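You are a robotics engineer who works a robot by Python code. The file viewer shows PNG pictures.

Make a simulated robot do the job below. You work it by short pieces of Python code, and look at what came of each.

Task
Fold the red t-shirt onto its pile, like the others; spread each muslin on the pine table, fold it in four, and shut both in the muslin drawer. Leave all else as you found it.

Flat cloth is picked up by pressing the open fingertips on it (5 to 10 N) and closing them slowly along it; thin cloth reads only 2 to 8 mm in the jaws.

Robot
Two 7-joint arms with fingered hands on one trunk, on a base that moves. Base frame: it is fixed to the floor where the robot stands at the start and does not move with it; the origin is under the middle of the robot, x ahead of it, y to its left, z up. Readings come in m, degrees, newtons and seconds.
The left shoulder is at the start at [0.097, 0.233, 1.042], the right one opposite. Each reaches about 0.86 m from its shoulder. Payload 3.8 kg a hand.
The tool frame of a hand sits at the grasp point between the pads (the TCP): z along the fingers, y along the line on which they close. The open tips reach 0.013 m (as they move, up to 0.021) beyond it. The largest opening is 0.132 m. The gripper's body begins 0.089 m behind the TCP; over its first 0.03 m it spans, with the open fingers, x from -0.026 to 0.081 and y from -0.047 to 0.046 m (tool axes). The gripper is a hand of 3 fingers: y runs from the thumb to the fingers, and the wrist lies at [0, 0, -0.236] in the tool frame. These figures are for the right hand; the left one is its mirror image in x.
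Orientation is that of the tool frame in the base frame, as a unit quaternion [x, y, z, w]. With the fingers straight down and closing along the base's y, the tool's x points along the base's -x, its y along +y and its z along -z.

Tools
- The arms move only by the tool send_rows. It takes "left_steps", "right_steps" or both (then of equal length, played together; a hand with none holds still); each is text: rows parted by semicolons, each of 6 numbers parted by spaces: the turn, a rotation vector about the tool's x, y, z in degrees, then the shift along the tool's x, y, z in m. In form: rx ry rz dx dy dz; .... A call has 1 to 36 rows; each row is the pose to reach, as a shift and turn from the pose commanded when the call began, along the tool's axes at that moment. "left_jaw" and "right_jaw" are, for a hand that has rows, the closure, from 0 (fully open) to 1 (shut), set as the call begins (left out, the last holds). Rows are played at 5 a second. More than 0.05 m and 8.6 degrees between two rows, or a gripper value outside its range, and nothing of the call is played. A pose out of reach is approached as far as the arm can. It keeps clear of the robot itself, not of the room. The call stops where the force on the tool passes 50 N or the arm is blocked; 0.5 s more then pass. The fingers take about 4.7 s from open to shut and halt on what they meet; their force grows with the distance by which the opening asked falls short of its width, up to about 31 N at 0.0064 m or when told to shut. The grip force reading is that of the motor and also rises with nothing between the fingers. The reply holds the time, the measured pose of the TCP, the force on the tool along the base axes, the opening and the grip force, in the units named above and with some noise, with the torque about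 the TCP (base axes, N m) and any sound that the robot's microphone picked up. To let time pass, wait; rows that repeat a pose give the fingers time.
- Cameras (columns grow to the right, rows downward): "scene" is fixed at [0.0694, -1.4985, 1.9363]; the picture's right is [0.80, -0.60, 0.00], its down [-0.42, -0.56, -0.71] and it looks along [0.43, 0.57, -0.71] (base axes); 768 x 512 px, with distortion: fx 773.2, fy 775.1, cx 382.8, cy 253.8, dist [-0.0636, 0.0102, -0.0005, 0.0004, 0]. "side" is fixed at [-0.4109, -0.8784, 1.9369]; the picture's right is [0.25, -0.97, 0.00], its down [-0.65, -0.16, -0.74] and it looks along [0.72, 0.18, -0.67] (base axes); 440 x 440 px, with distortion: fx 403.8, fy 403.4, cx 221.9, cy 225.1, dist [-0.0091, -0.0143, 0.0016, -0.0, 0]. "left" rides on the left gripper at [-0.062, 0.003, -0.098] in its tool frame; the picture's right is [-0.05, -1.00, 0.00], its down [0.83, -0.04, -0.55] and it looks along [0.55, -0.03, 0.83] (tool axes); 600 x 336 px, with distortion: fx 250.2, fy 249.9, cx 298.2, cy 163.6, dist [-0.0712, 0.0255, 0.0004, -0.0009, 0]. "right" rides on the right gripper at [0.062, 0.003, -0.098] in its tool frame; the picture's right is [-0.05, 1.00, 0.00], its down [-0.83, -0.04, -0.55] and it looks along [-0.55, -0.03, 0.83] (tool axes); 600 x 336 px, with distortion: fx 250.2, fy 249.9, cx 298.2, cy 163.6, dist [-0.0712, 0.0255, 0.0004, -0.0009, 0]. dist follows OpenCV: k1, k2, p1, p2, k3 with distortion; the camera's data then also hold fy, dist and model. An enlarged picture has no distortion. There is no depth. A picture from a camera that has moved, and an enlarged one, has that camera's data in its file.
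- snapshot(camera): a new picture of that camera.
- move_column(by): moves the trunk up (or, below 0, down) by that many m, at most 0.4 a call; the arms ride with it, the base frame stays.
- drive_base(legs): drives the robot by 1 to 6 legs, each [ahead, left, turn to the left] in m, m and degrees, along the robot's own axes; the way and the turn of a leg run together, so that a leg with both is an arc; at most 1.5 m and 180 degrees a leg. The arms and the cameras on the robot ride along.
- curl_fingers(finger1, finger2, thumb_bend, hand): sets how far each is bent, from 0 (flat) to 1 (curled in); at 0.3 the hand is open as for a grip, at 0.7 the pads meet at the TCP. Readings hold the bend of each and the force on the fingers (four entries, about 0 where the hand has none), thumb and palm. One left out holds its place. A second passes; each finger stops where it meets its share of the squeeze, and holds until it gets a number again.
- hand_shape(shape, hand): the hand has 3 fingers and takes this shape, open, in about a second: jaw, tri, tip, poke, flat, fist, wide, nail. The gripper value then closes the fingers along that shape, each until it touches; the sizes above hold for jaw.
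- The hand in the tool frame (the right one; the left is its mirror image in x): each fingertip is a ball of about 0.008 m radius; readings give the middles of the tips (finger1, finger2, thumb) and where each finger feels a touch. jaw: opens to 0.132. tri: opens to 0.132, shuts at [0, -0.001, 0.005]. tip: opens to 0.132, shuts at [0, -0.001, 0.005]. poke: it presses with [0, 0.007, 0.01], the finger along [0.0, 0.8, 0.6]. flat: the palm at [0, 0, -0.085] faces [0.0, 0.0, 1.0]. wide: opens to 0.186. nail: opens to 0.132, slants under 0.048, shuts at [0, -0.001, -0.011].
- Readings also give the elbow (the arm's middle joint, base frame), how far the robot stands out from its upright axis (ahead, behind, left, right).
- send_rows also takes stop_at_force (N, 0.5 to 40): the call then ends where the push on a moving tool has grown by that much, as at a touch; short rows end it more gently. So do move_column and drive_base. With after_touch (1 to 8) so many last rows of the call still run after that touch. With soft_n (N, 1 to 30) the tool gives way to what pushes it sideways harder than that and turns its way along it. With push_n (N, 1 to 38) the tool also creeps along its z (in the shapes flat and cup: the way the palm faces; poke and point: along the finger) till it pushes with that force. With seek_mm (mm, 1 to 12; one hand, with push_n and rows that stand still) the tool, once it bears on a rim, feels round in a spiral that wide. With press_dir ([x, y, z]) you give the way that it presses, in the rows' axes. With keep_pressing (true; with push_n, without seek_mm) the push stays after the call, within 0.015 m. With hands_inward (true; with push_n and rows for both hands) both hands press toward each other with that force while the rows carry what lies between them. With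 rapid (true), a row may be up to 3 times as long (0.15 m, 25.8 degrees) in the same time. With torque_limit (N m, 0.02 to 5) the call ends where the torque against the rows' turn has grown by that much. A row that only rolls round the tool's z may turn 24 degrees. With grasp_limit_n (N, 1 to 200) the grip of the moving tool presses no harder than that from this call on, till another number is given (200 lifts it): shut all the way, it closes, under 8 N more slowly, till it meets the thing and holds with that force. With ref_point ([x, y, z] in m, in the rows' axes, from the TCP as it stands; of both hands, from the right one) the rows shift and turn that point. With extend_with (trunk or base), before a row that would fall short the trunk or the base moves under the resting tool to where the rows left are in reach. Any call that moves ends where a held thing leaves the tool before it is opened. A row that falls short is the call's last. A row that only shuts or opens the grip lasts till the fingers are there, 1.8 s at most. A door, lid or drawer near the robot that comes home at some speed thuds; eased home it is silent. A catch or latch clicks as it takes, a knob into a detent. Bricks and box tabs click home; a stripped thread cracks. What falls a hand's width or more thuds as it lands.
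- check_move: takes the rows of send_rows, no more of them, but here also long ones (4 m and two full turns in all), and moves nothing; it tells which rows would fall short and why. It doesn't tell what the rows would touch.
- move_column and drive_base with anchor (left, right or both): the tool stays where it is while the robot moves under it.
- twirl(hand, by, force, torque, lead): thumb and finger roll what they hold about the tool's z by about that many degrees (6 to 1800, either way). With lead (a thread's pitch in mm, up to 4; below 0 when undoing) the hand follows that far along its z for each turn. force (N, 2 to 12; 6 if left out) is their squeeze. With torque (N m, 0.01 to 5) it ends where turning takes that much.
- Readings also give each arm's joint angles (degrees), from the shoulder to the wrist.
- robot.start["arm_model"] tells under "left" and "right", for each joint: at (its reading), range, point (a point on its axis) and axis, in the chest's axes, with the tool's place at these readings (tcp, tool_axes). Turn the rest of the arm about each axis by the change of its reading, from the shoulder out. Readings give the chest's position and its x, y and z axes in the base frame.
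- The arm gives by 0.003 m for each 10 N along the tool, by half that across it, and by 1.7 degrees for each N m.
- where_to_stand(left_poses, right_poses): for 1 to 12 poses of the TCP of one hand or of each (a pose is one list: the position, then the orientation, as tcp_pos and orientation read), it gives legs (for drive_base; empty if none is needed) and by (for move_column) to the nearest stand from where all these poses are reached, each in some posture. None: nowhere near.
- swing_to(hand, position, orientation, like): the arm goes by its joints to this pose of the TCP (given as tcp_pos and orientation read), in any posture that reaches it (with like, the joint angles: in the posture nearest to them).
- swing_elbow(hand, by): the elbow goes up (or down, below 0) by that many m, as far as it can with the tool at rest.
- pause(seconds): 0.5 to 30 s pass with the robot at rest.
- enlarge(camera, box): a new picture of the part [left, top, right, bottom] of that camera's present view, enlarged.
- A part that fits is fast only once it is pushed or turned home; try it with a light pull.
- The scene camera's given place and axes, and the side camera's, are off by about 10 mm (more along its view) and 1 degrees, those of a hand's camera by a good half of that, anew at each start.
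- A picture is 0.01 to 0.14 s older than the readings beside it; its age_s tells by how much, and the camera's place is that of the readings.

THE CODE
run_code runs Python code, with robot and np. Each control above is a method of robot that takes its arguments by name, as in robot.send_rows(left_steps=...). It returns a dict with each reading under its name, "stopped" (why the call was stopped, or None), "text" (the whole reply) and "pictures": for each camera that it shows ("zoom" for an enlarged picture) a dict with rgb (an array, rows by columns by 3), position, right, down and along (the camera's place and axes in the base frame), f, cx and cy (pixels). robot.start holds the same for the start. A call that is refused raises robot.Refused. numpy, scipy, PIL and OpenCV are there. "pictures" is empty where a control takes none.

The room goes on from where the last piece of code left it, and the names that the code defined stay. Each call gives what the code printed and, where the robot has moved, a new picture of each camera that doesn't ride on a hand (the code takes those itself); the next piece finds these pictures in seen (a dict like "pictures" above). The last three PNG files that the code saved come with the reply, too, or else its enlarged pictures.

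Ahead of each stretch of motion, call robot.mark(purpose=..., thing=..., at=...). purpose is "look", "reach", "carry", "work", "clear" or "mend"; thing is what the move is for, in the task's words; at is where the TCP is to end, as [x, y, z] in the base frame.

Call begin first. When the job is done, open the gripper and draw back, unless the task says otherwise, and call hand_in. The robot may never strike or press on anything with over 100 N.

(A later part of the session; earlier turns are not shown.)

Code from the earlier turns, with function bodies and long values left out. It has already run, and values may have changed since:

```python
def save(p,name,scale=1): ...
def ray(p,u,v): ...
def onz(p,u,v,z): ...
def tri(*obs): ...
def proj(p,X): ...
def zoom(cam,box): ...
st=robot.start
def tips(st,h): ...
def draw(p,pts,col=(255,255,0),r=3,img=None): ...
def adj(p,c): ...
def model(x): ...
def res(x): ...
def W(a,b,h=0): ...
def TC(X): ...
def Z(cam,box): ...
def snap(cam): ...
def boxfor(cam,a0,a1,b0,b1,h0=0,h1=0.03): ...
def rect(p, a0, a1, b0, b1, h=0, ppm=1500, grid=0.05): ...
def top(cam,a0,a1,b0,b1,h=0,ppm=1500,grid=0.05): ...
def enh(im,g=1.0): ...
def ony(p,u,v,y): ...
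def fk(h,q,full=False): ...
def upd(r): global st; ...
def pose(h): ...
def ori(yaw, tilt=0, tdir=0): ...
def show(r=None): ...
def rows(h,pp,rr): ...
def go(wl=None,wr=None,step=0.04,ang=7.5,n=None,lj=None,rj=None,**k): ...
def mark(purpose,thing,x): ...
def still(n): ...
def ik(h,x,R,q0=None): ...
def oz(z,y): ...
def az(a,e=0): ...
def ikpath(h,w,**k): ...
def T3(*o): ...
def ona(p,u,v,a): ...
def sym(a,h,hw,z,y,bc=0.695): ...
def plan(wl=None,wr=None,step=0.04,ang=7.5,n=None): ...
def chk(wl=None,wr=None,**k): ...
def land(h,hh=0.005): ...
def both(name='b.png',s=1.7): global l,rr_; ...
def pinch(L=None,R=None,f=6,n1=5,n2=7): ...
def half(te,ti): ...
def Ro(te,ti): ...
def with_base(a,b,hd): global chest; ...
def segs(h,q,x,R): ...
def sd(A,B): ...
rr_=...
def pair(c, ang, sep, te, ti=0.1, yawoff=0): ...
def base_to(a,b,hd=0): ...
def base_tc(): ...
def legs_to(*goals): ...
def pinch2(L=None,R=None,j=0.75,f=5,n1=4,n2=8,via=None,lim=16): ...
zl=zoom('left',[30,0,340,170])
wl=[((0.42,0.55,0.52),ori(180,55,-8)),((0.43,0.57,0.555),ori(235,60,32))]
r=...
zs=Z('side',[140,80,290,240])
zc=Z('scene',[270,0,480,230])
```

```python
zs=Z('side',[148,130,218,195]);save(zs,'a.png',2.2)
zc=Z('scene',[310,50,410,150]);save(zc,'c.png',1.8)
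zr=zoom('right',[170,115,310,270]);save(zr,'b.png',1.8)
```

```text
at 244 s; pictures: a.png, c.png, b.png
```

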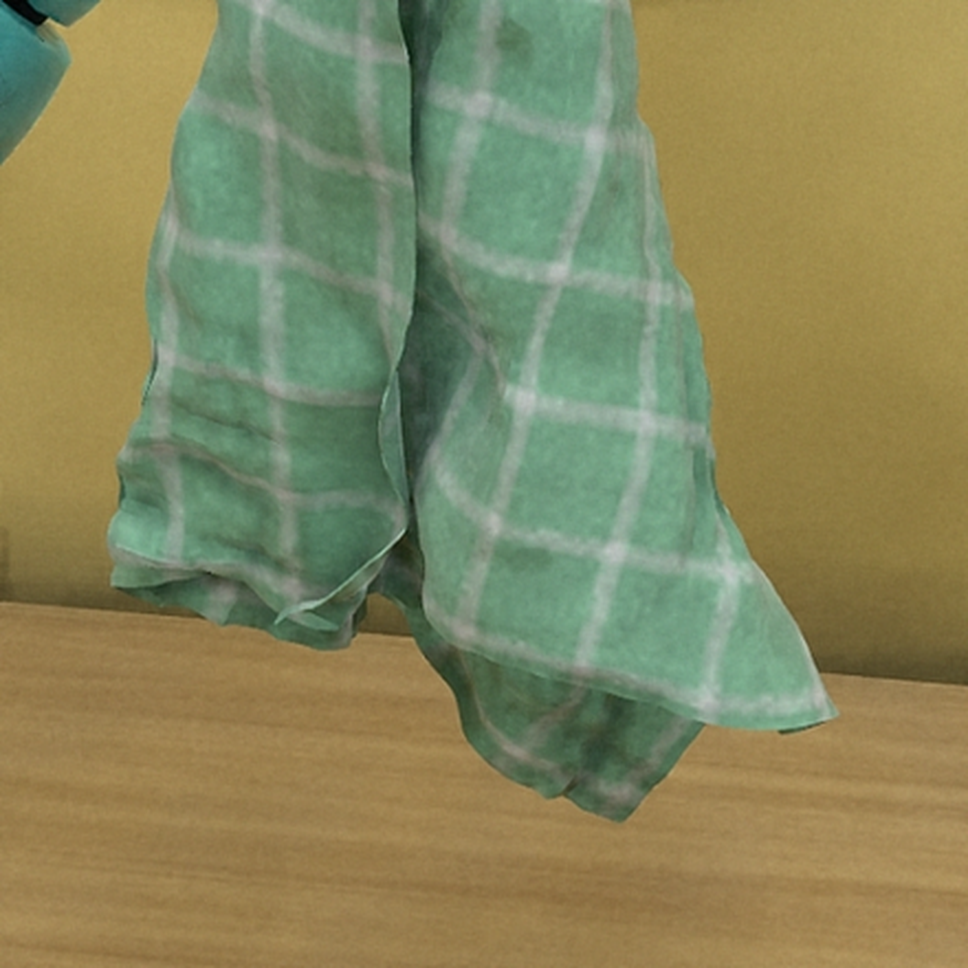

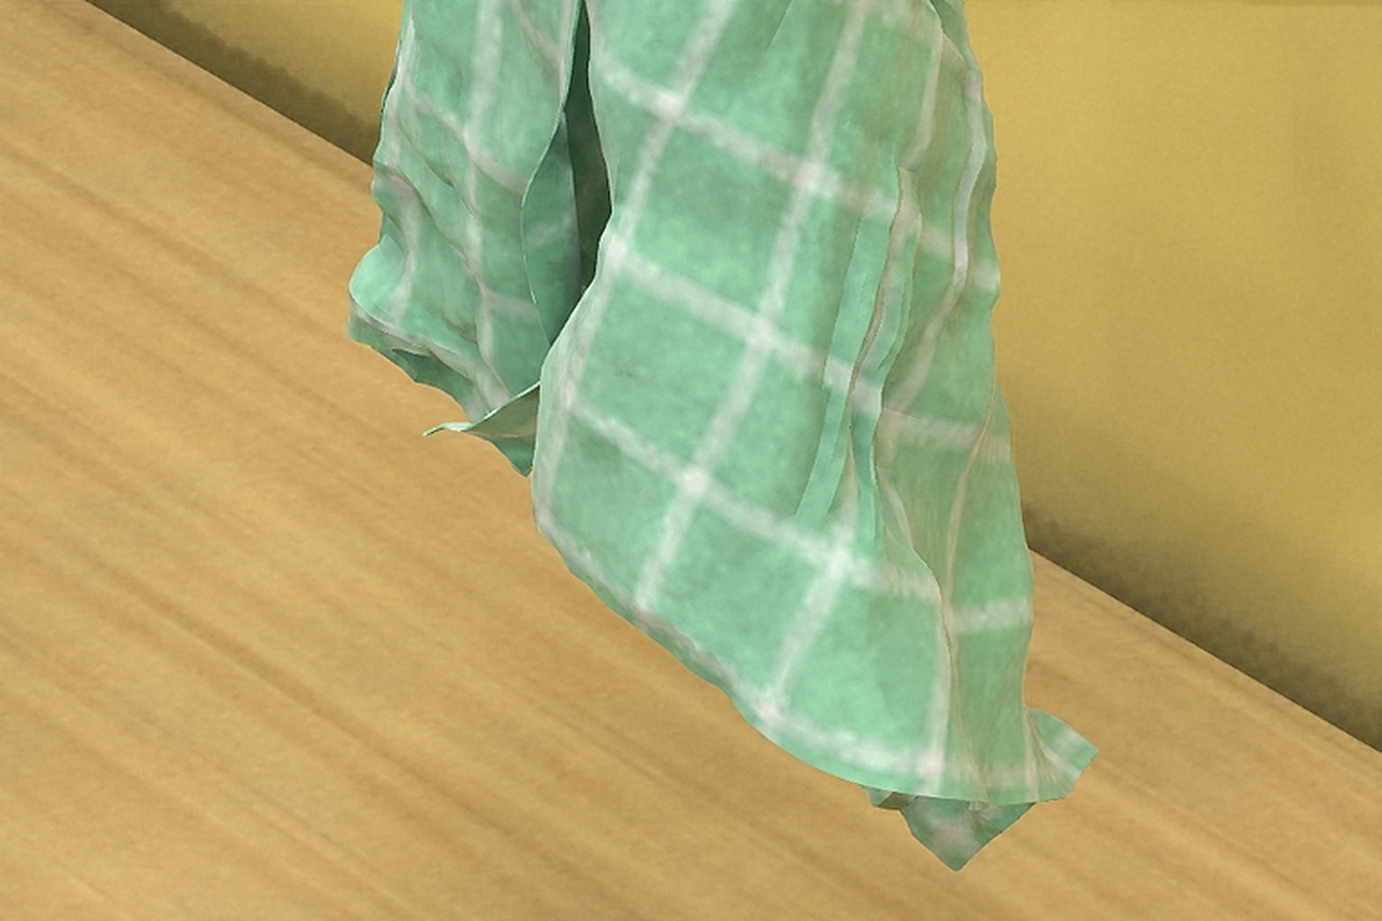

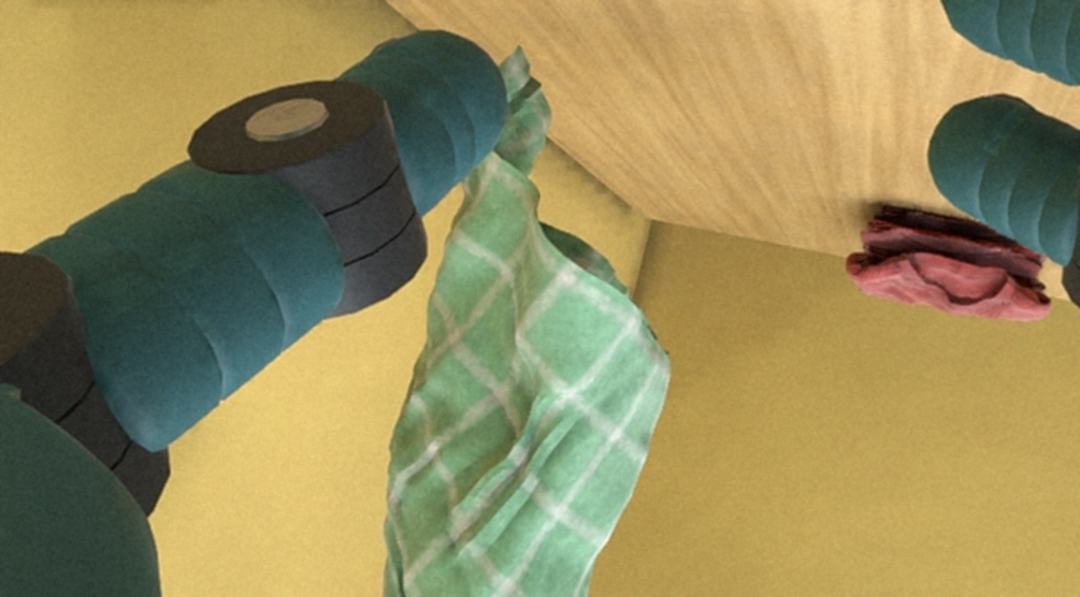

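```python
for n,a_,b_ in [('tip',(422,435),(275,622)),('up',(540,383),(400,537)),('low',(528,476),(348,648)),('bottom',(957,870),(622,822)),('right',(1098,750),(838,713)),('left',(350,325),(110,580)),('e1wing',(545,525),(430,615)),('edge',(524,230),(380,425)),('x',(480,140),(268,255)),('x2',(690,480),(617,553))]:
    print(n,T3((zc,*a_,1.8),(zs,*b_,2.2)))
zs2=Z('side',[162,165,186,185]);save(zs2,'a.png',1.8)
zc2=Z('scene',[328,82,362,112]);save(zc2,'c.png',1.3)
```

```text
tip (array([0.4027, 0.6167, 0.2019]), [0.0002, 0.0002])
up (array([0.4061, 0.5774, 0.2329]), [0.0, 0.0])
low (array([0.4207, 0.6012, 0.1856]), [0.0034, 0.0034])
bottom (array([0.5051, 0.5411, 0.0622]), [0.0006, 0.0006])
right (array([0.4737, 0.4645, 0.1447]), [0.0083, 0.0083])
left (array([0.4308, 0.6755, 0.1922]), [0.0004, 0.0004])
e1wing (array([0.3983, 0.5676, 0.2075]), [0.0039, 0.0039])
edge (array([0.4057, 0.5802, 0.2715]), [0.0005, 0.0005])
x (array([0.4227, 0.6104, 0.2945]), [0.0169, 0.0169])
x2 (array([0.3901, 0.5095, 0.2456]), [0.0008, 0.0008])
at 244 s; pictures: a.png, c.png
```

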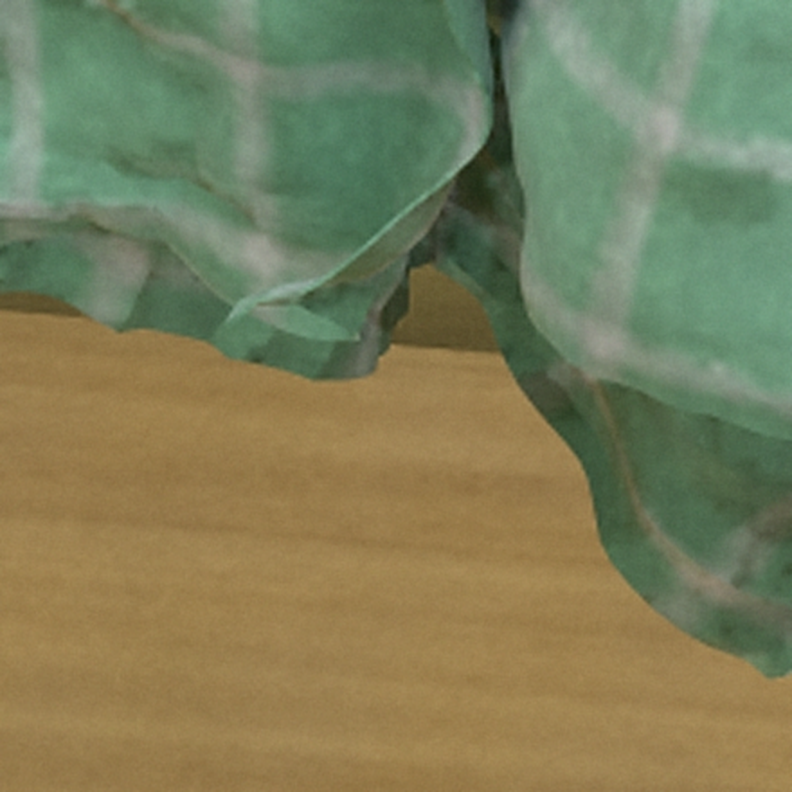

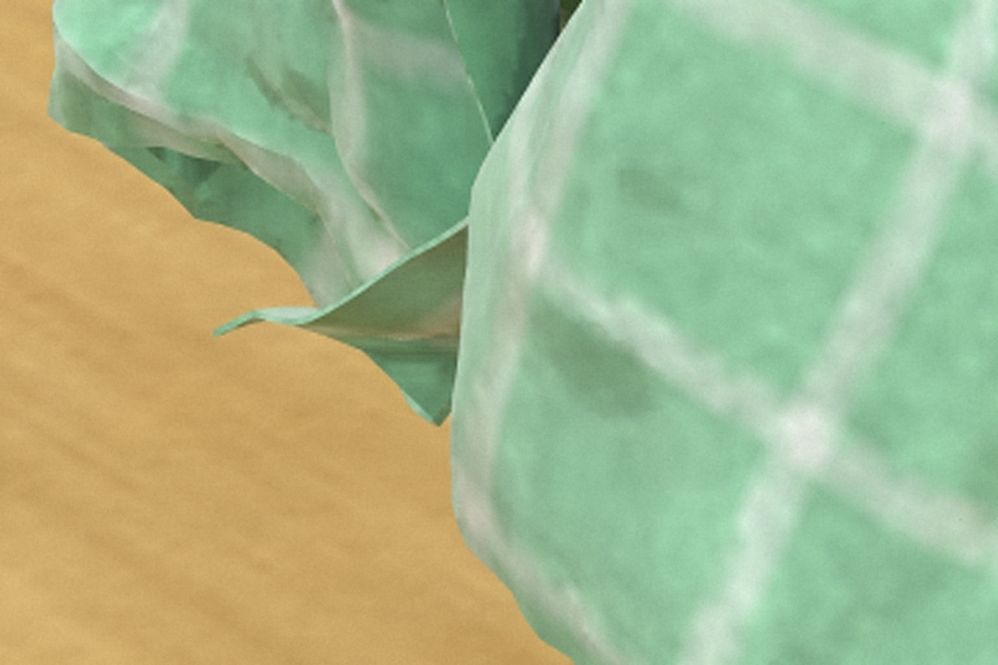

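```python
zg=np.array([0.92,0.03,-0.38]);zg/=np.linalg.norm(zg);Rg=oz(zg,[-0.34,-0.5,-0.8]);G=np.array([0.408,0.604,0.204])
wr=[((0.30,0.42,0.22),oz([0.7,0.4,-0.55],[-0.6,-0.2,-0.6])),(G-0.055*zg,Rg)]
print(ikpath('right',wr+[(G,Rg)]))
if chk(None,wr+[(G,Rg)]):
    mark('reach','green muslin',G)
    r=go(None,wr,rj=0.72);show(r)
both()
zs=Z('side',[148,130,218,195]);save(zs,'a.png',2.2)
zc=Z('scene',[290,50,390,150]);save(zc,'c.png',1.5)
```

```text
(array([ 143.,    9.,  -90.,   71., -135.,   81.,   69.]), 0, 13)
13 rows: every row is in reach
left tc [0.43  0.57  0.555] y [-0.18 -0.58 -0.8 ] z [ 0.74  0.45 -0.5 ] F [-0.4, -0.2, -0.7] gap 0.0 gf 16.6 q [164.4, 42.8, -80.1, 51.0, -121.9, 105.5, 81.1]
right tc [0.358 0.602 0.228] y [-0.32 -0.49 -0.81] z [ 0.92  0.03 -0.39] F [-0.1, 0.1, 0.2] gap 0.0365 gf 0.1 q [147.2, 10.8, -88.1, 80.7, -131.3, 88.4, 73.2]
t 246.6 base [0.2431, -0.5985, 4.1] chest [0.2936, -0.5953, 1.0309]
at 247 s; pictures: scene, side, b.png, a.png, c.png
```

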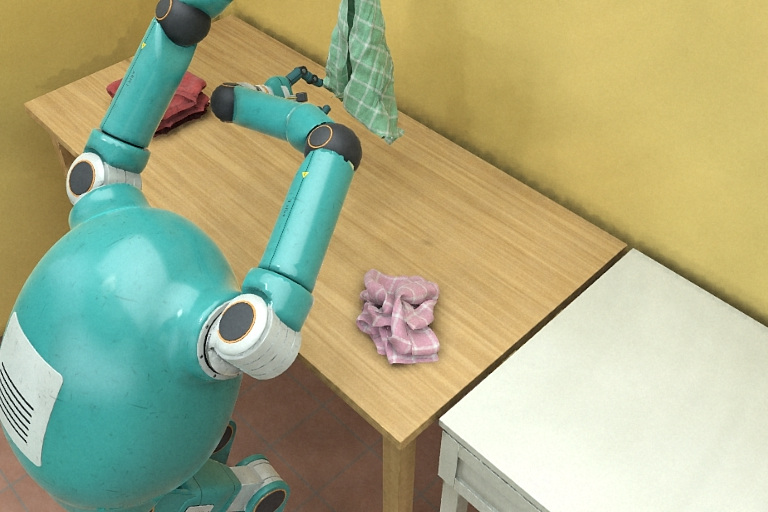

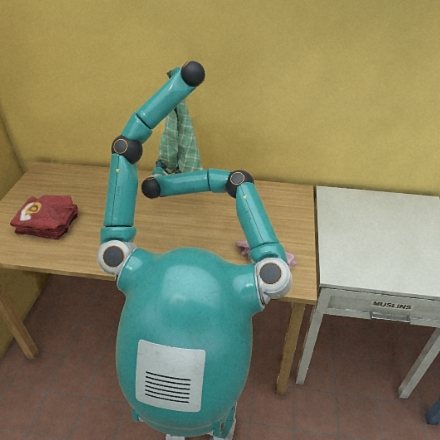

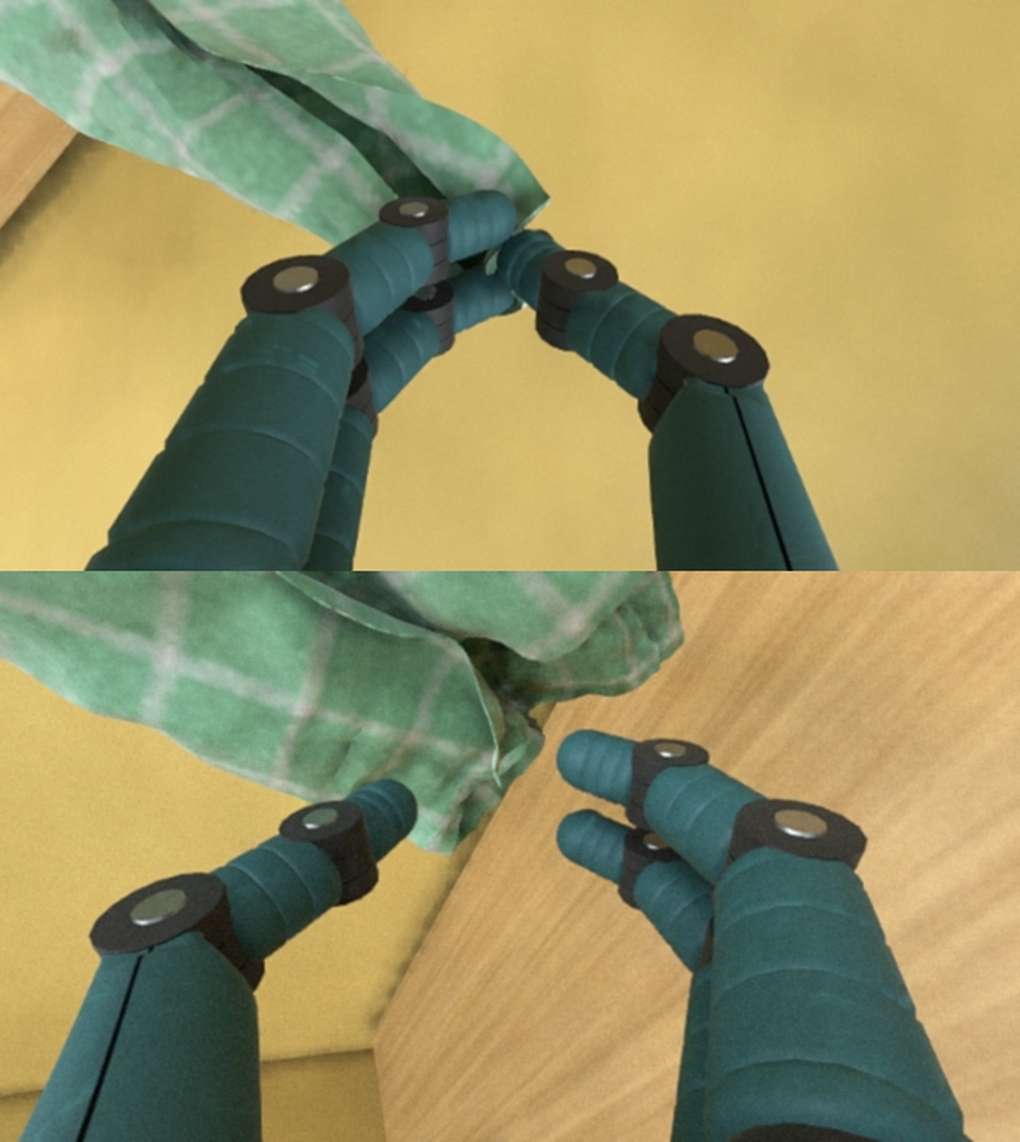

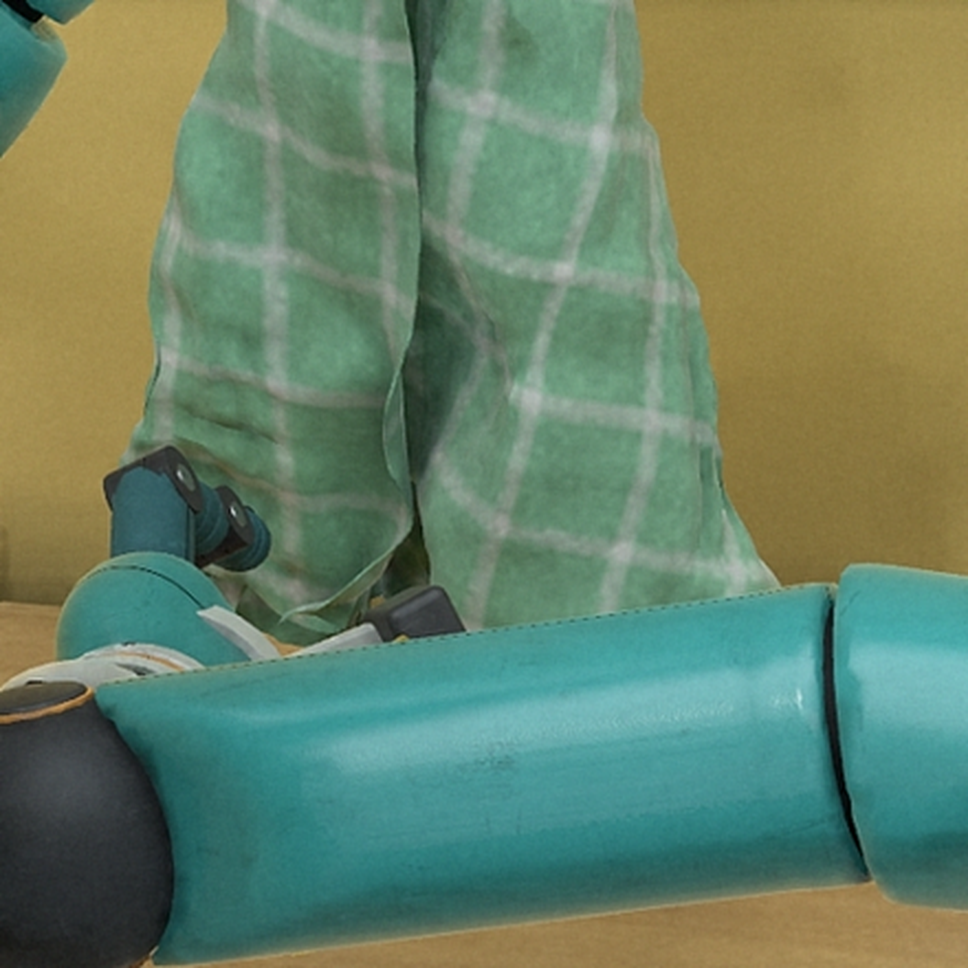

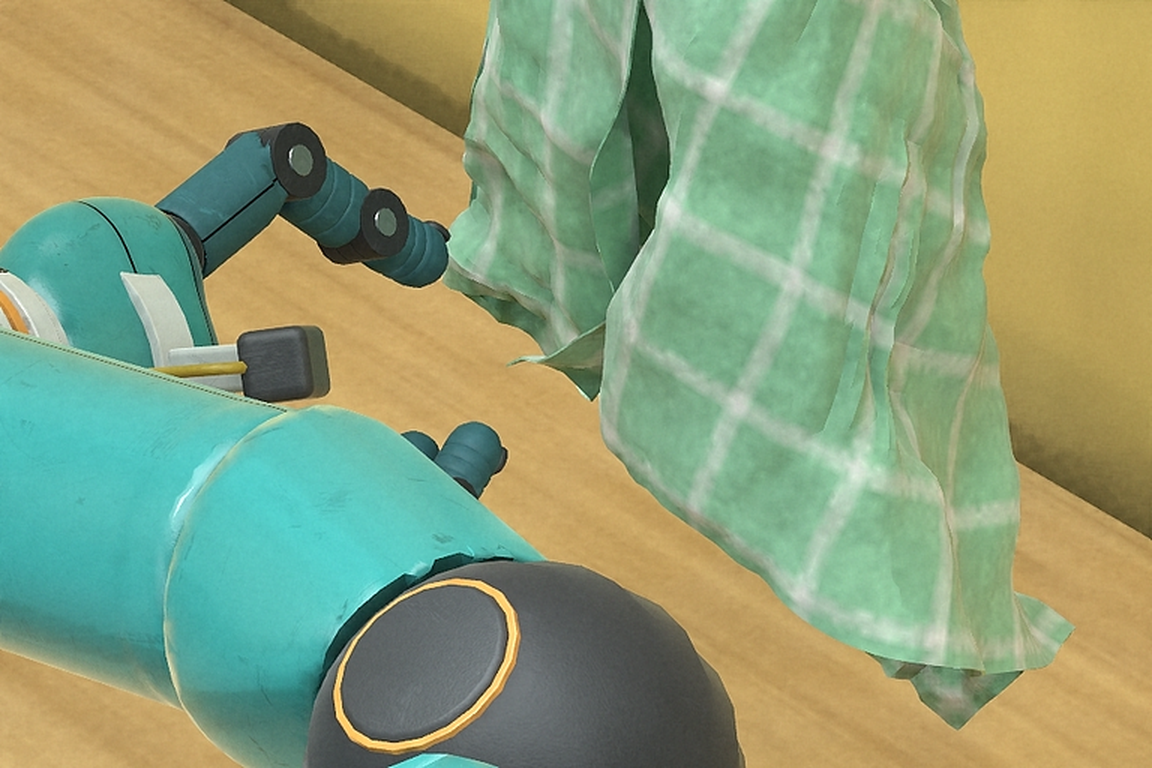

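```python
A,e=T3((rr_,498,213,1.7),(zc,508,365,1.5));print(A,e,T3((zs,280,620,2.2),(zc,508,365,1.5)),T3((rr_,498,213,1.7),(zs,280,620,2.2)))
P,R=pose('right');print('tool',R.inv().apply(W(*A)-P))
U,e=T3((rr_,470,85,1.7),(zs,402,533,2.2));print(U,e,R.inv().apply(W(*U)-P))
zr=zoom('right',[240,20,350,140]);save(zr,'a.png',1.6)
zl=zoom('left',[250,80,350,200]);save(zl,'c.png',1.6)
```

```text
[0.3924 0.603  0.2145] [0.0017, 0.0017] (array([0.4024, 0.6149, 0.2025]), [0.0002, 0.0002]) (array([0.4161, 0.6181, 0.1968]), [0.0032, 0.0032])
tool [ 0.0008 -0.0011  0.0372]
[0.3892 0.5693 0.2457] [0.0025, 0.0025] [ 0.0433 -0.0086  0.0213]
at 247 s; pictures: a.png, c.png
```

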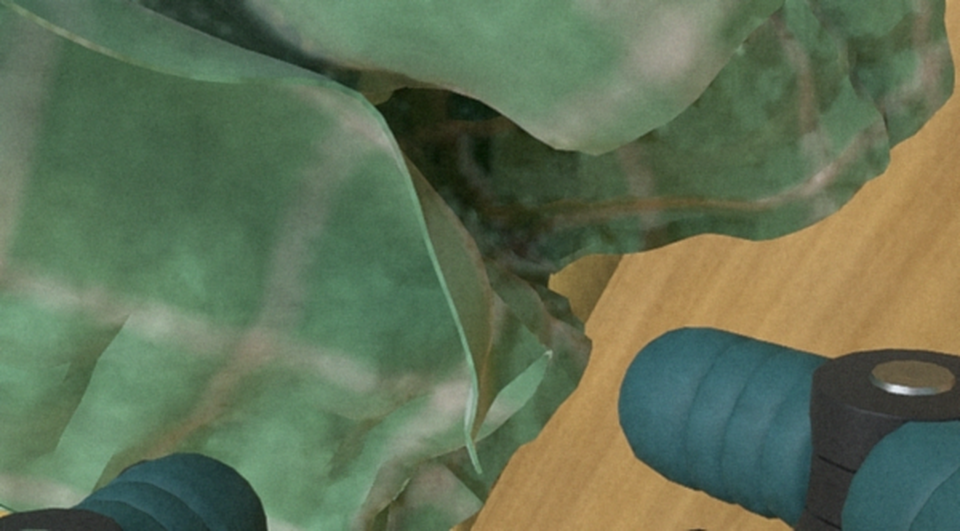

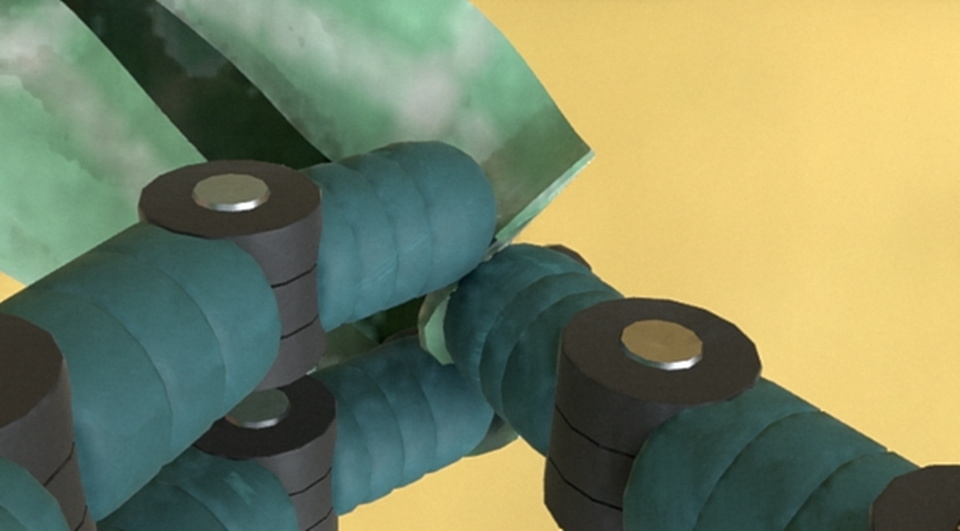

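```python
P,R=pose('right');G=TC(P+R.apply([0.007,0.001,0.063]));print(G)
mark('reach','green muslin',G)
r=go(None,[(G,R)],step=0.02)
zr=zoom('right',[230,60,380,200]);save(zr,'a.png',1.6)
r=upd(robot.send_rows(right_steps=still(7),right_jaw=1,grasp_limit_n=18));show(r);print(st['right_fingertips'],st['right_finger forces'])
both()
zc=Z('scene',[290,50,390,150]);save(zc,'c.png',1.5)
```

```text
[0.4168 0.5973 0.2056]
left tc [0.43  0.57  0.554] y [-0.18 -0.58 -0.8 ] z [ 0.74  0.45 -0.5 ] F [-0.3, 0.3, -0.7] gap 0.0 gf 16.0 q [164.4, 42.9, -80.1, 51.0, -121.9, 105.5, 81.1]
right tc [0.418 0.597 0.205] y [-0.32 -0.49 -0.81] z [ 0.92  0.03 -0.39] F [-0.5, -0.4, 0.0] gap 0.0 gf 18.2 q [142.8, 10.0, -90.8, 71.1, -134.7, 79.9, 68.9]
t 251.9 base [0.2431, -0.5985, 4.1] chest [0.2936, -0.5954, 1.0309]
[[0.0123, 0.0031, 0.0066], [-0.0115, 0.0029, 0.0043], [-0.0003, -0.0039, 0.0043]] [0.0, 0.0, 0.0, 0.1, 0.1, 0.1]
at 252 s; pictures: scene, side, a.png, b.png, c.png
```

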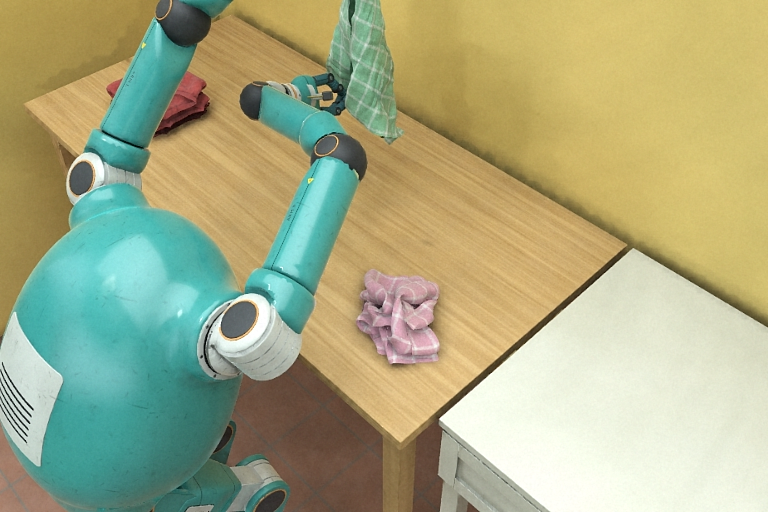

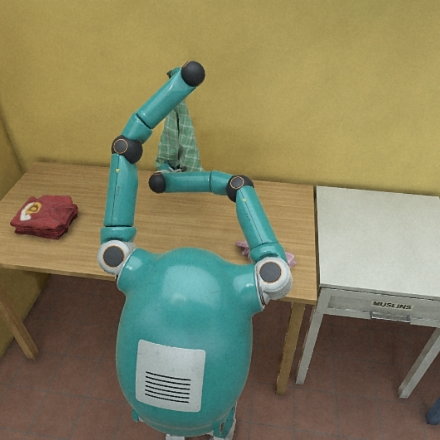

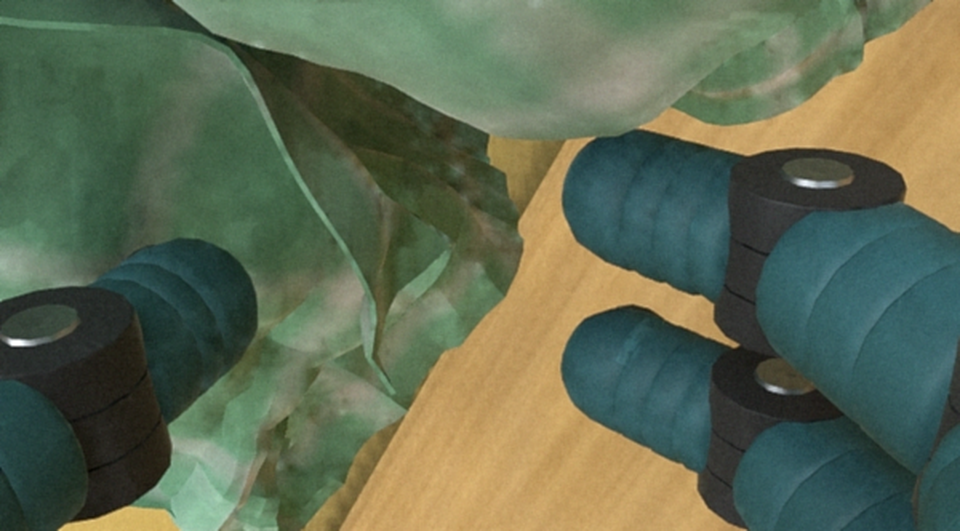

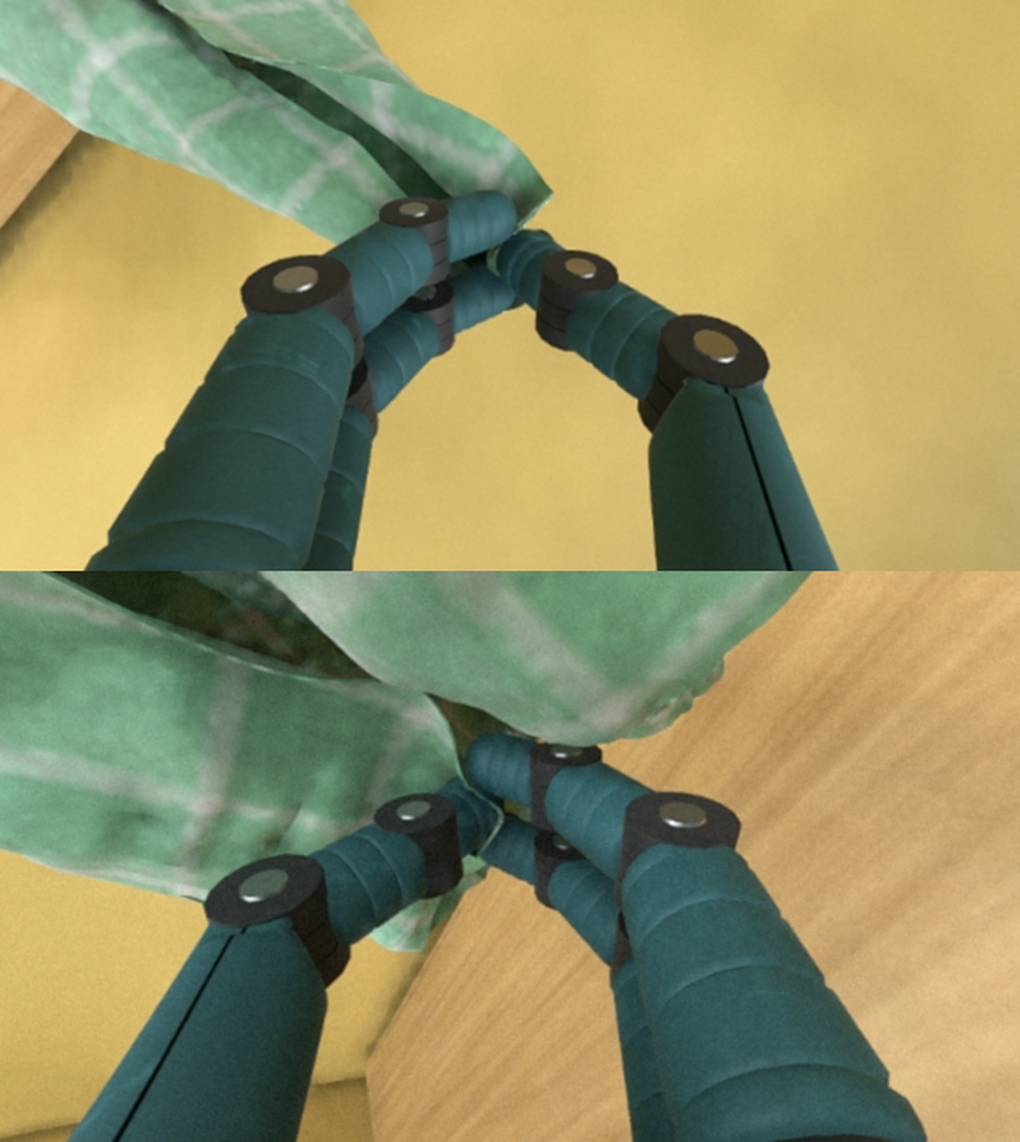

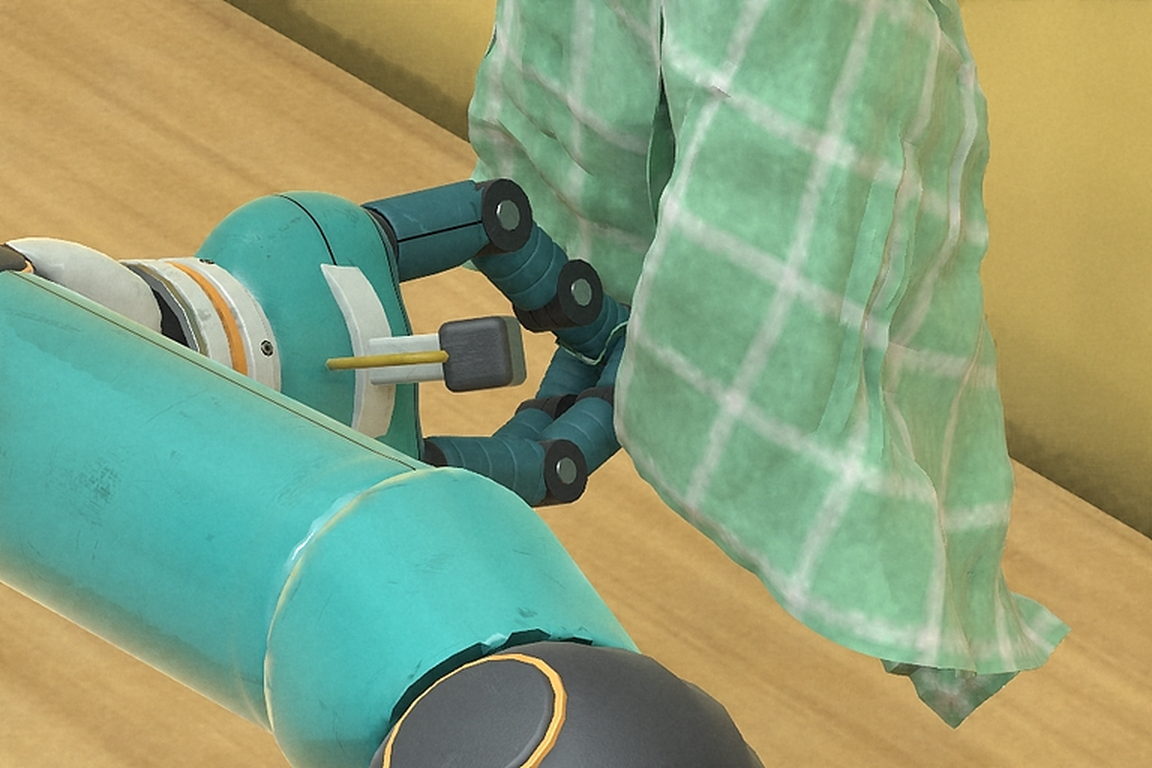

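```python
wl=[((0.45,0.66,0.52),ori(245,57,15)),((0.48,0.74,0.485),ori(255,54,-5)),((0.50,0.775,0.45),ori(262,52,-15))]
wr=[((0.37,0.52,0.25),ori(255,62,15)),((0.42,0.45,0.36),ori(295,58,20)),((0.50,0.44,0.45),ori(335,60,20))]
print(ikpath('left',wl),ikpath('right',wr))
if chk(wl,wr):
    mark('work','green muslin',(0.50,0.44,0.45))
    r=go(wl,wr,step=0.03);show(r)
both()
zs=Z('side',[120,70,290,240]);save(zs,'a.png',1.8)
```

```text
(array([141.,  75., -58.,  49., -93.,  83.,  92.]), 0, 9) (array([157.,  37., -87.,  54., -91.,  60., -99.]), 0, 16)
16 rows: every row is in reach
left tc [0.499 0.776 0.45 ] y [-0.18 -0.98  0.1 ] z [ 0.76 -0.2  -0.62] F [-0.1, 0.1, -0.3] gap 0.0 gf 16.3 q [140.5, 74.8, -57.0, 49.2, -93.6, 83.5, 92.5]
right tc [0.499 0.44  0.45 ] y [ 0.57 -0.54  0.61] z [ 0.81  0.3  -0.5 ] F [-0.6, 0.5, -0.3] gap 0.0 gf 17.7 q [155.3, 37.1, -83.2, 54.6, -94.0, 61.3, -98.6]
t 255.6 base [0.2431, -0.5985, 4.1] chest [0.2937, -0.5954, 1.0306]
at 256 s; pictures: scene, side, b.png, a.png
```

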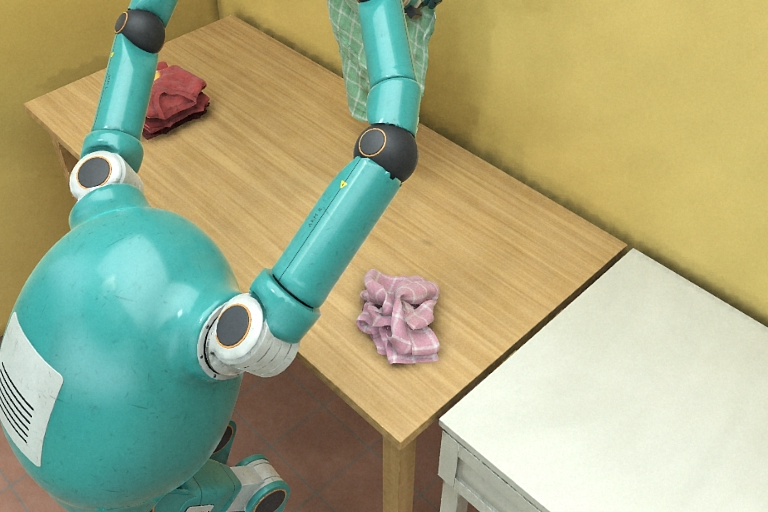

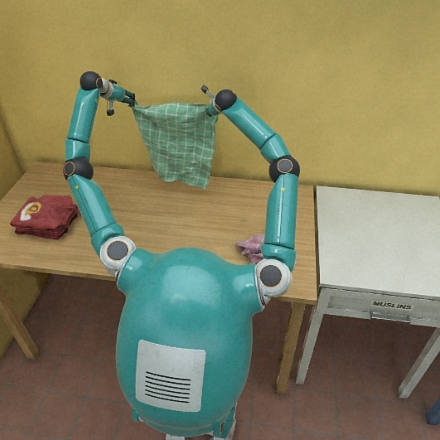

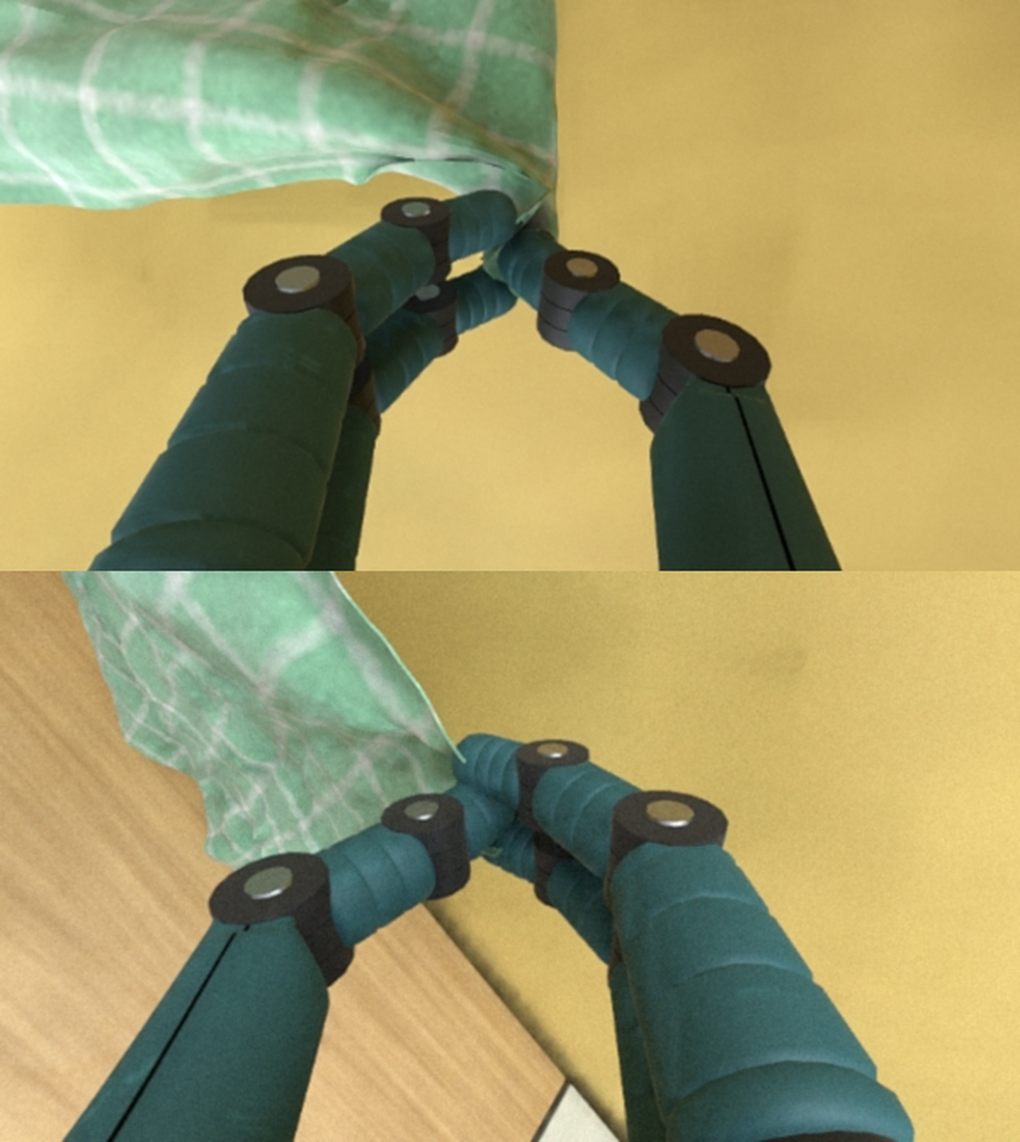

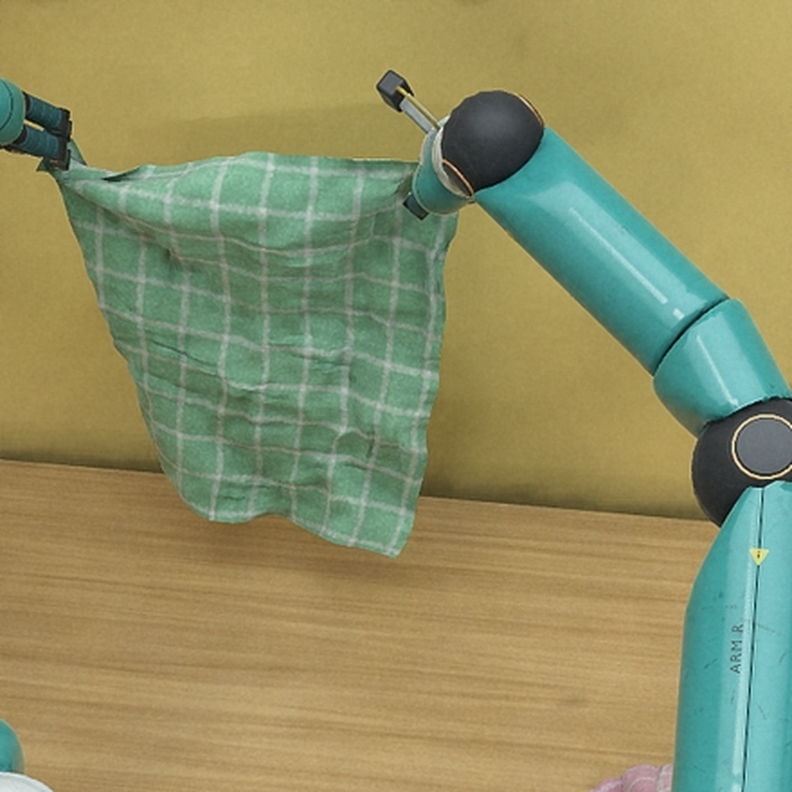

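```python
zs=Z('side',[120,85,235,200]);save(zs,'a.png',2.4)
zc=Z('scene',[300,0,460,160]);save(zc,'c.png',1.5)
zl=zoom('left',[150,0,400,200]);save(zl,'b.png',1.6)
```

```text
at 258 s; pictures: a.png, c.png, b.png
```

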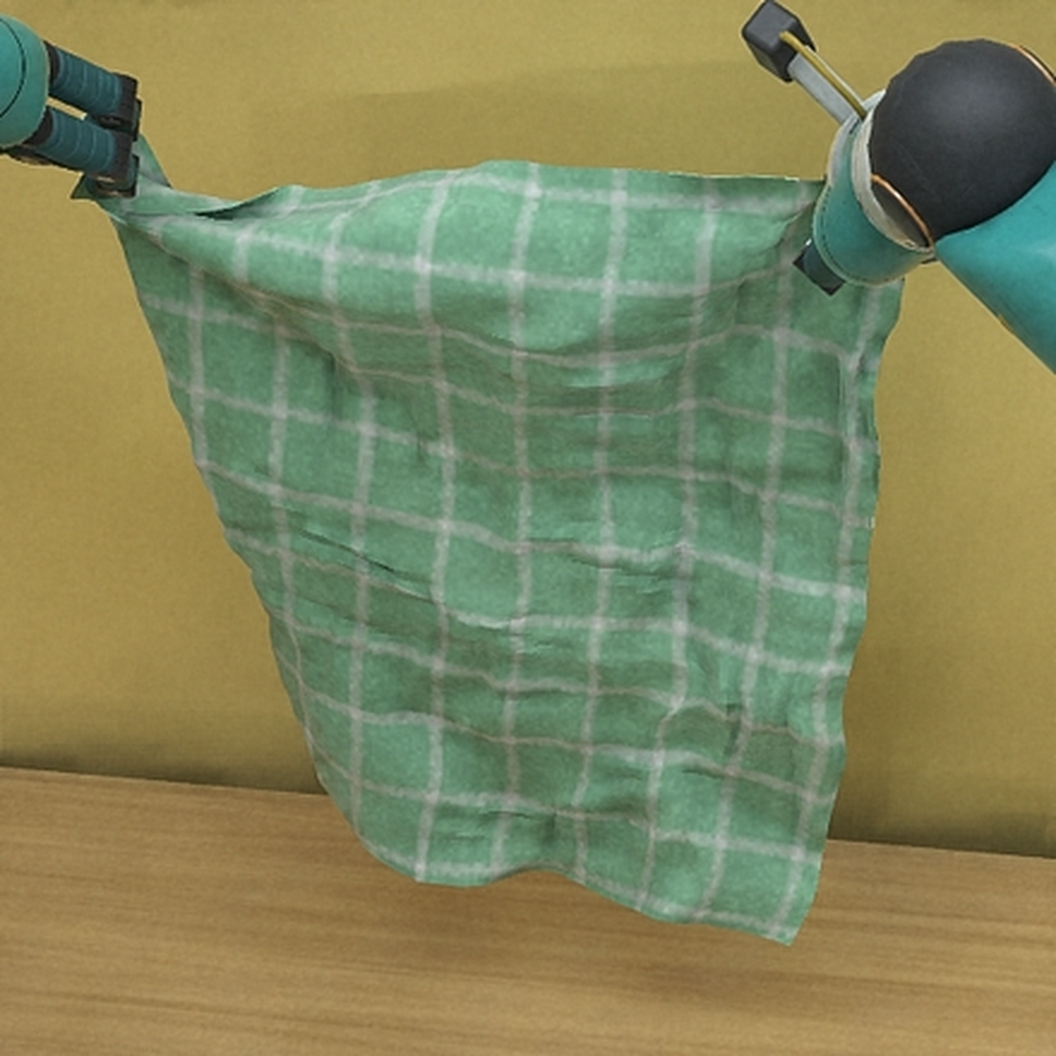

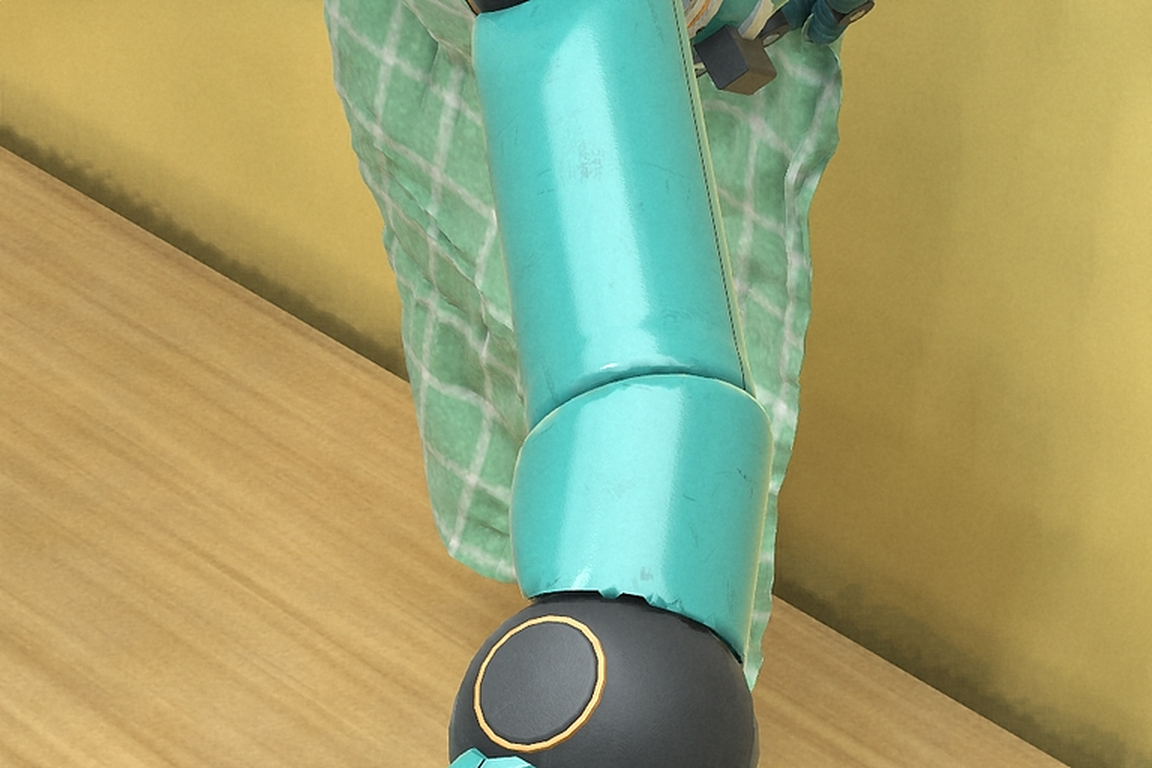

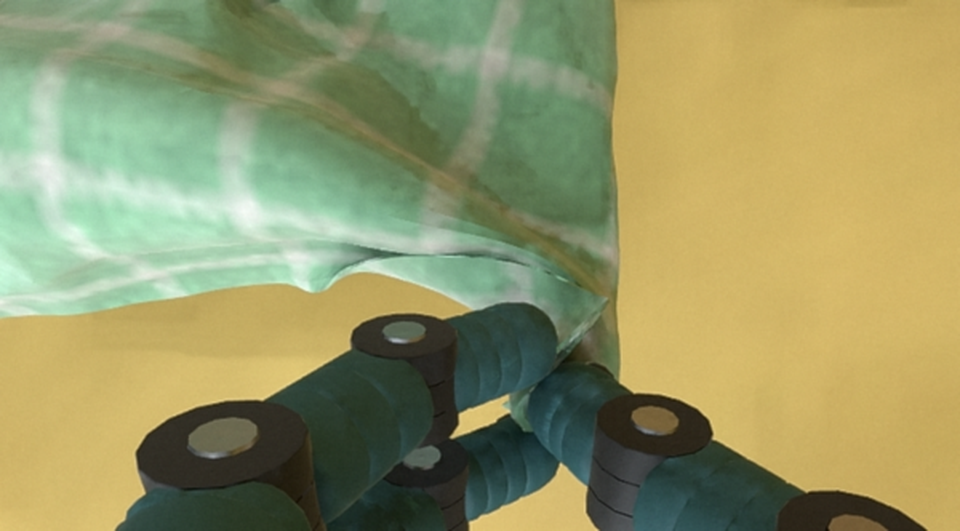

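```python
wl=[((0.51,0.785,0.43),ori(318,52,-15))]
wr=[((0.51,0.428,0.43),ori(345,58,20))]
print(ikpath('left',wl),ikpath('right',wr))
if chk(wl,wr):
    mark('work','green muslin',(0.51,0.785,0.43))
    r=go(wl,wr,step=0.03);show(r)
both()
zs=Z('side',[118,88,238,208]);save(zs,'a.png',2.4)
```

```text
(array([137.,  76., -56.,  49., -93.,  81., 147.]), 0, 8) (array([ 153.,   38.,  -83.,   54.,  -93.,   61., -111.]), 0, 2)
8 rows: every row is in reach
left tc [0.51  0.785 0.43 ] y [ 0.41 -0.58  0.7 ] z [ 0.76 -0.21 -0.61] F [-0.3, -0.2, -0.1] gap 0.0 gf 15.7 q [137.7, 76.0, -57.9, 49.5, -91.3, 80.2, 146.8]
right tc [0.51  0.428 0.43 ] y [ 0.6  -0.39  0.7 ] z [ 0.8   0.29 -0.53] F [-0.6, 0.3, -0.2] gap 0.0 gf 18.0 q [153.3, 37.6, -83.3, 54.0, -92.9, 61.3, -110.7]
t 260.6 base [0.2431, -0.5985, 4.1] chest [0.2935, -0.5953, 1.0309]
at 261 s; pictures: scene, side, b.png, a.png
```

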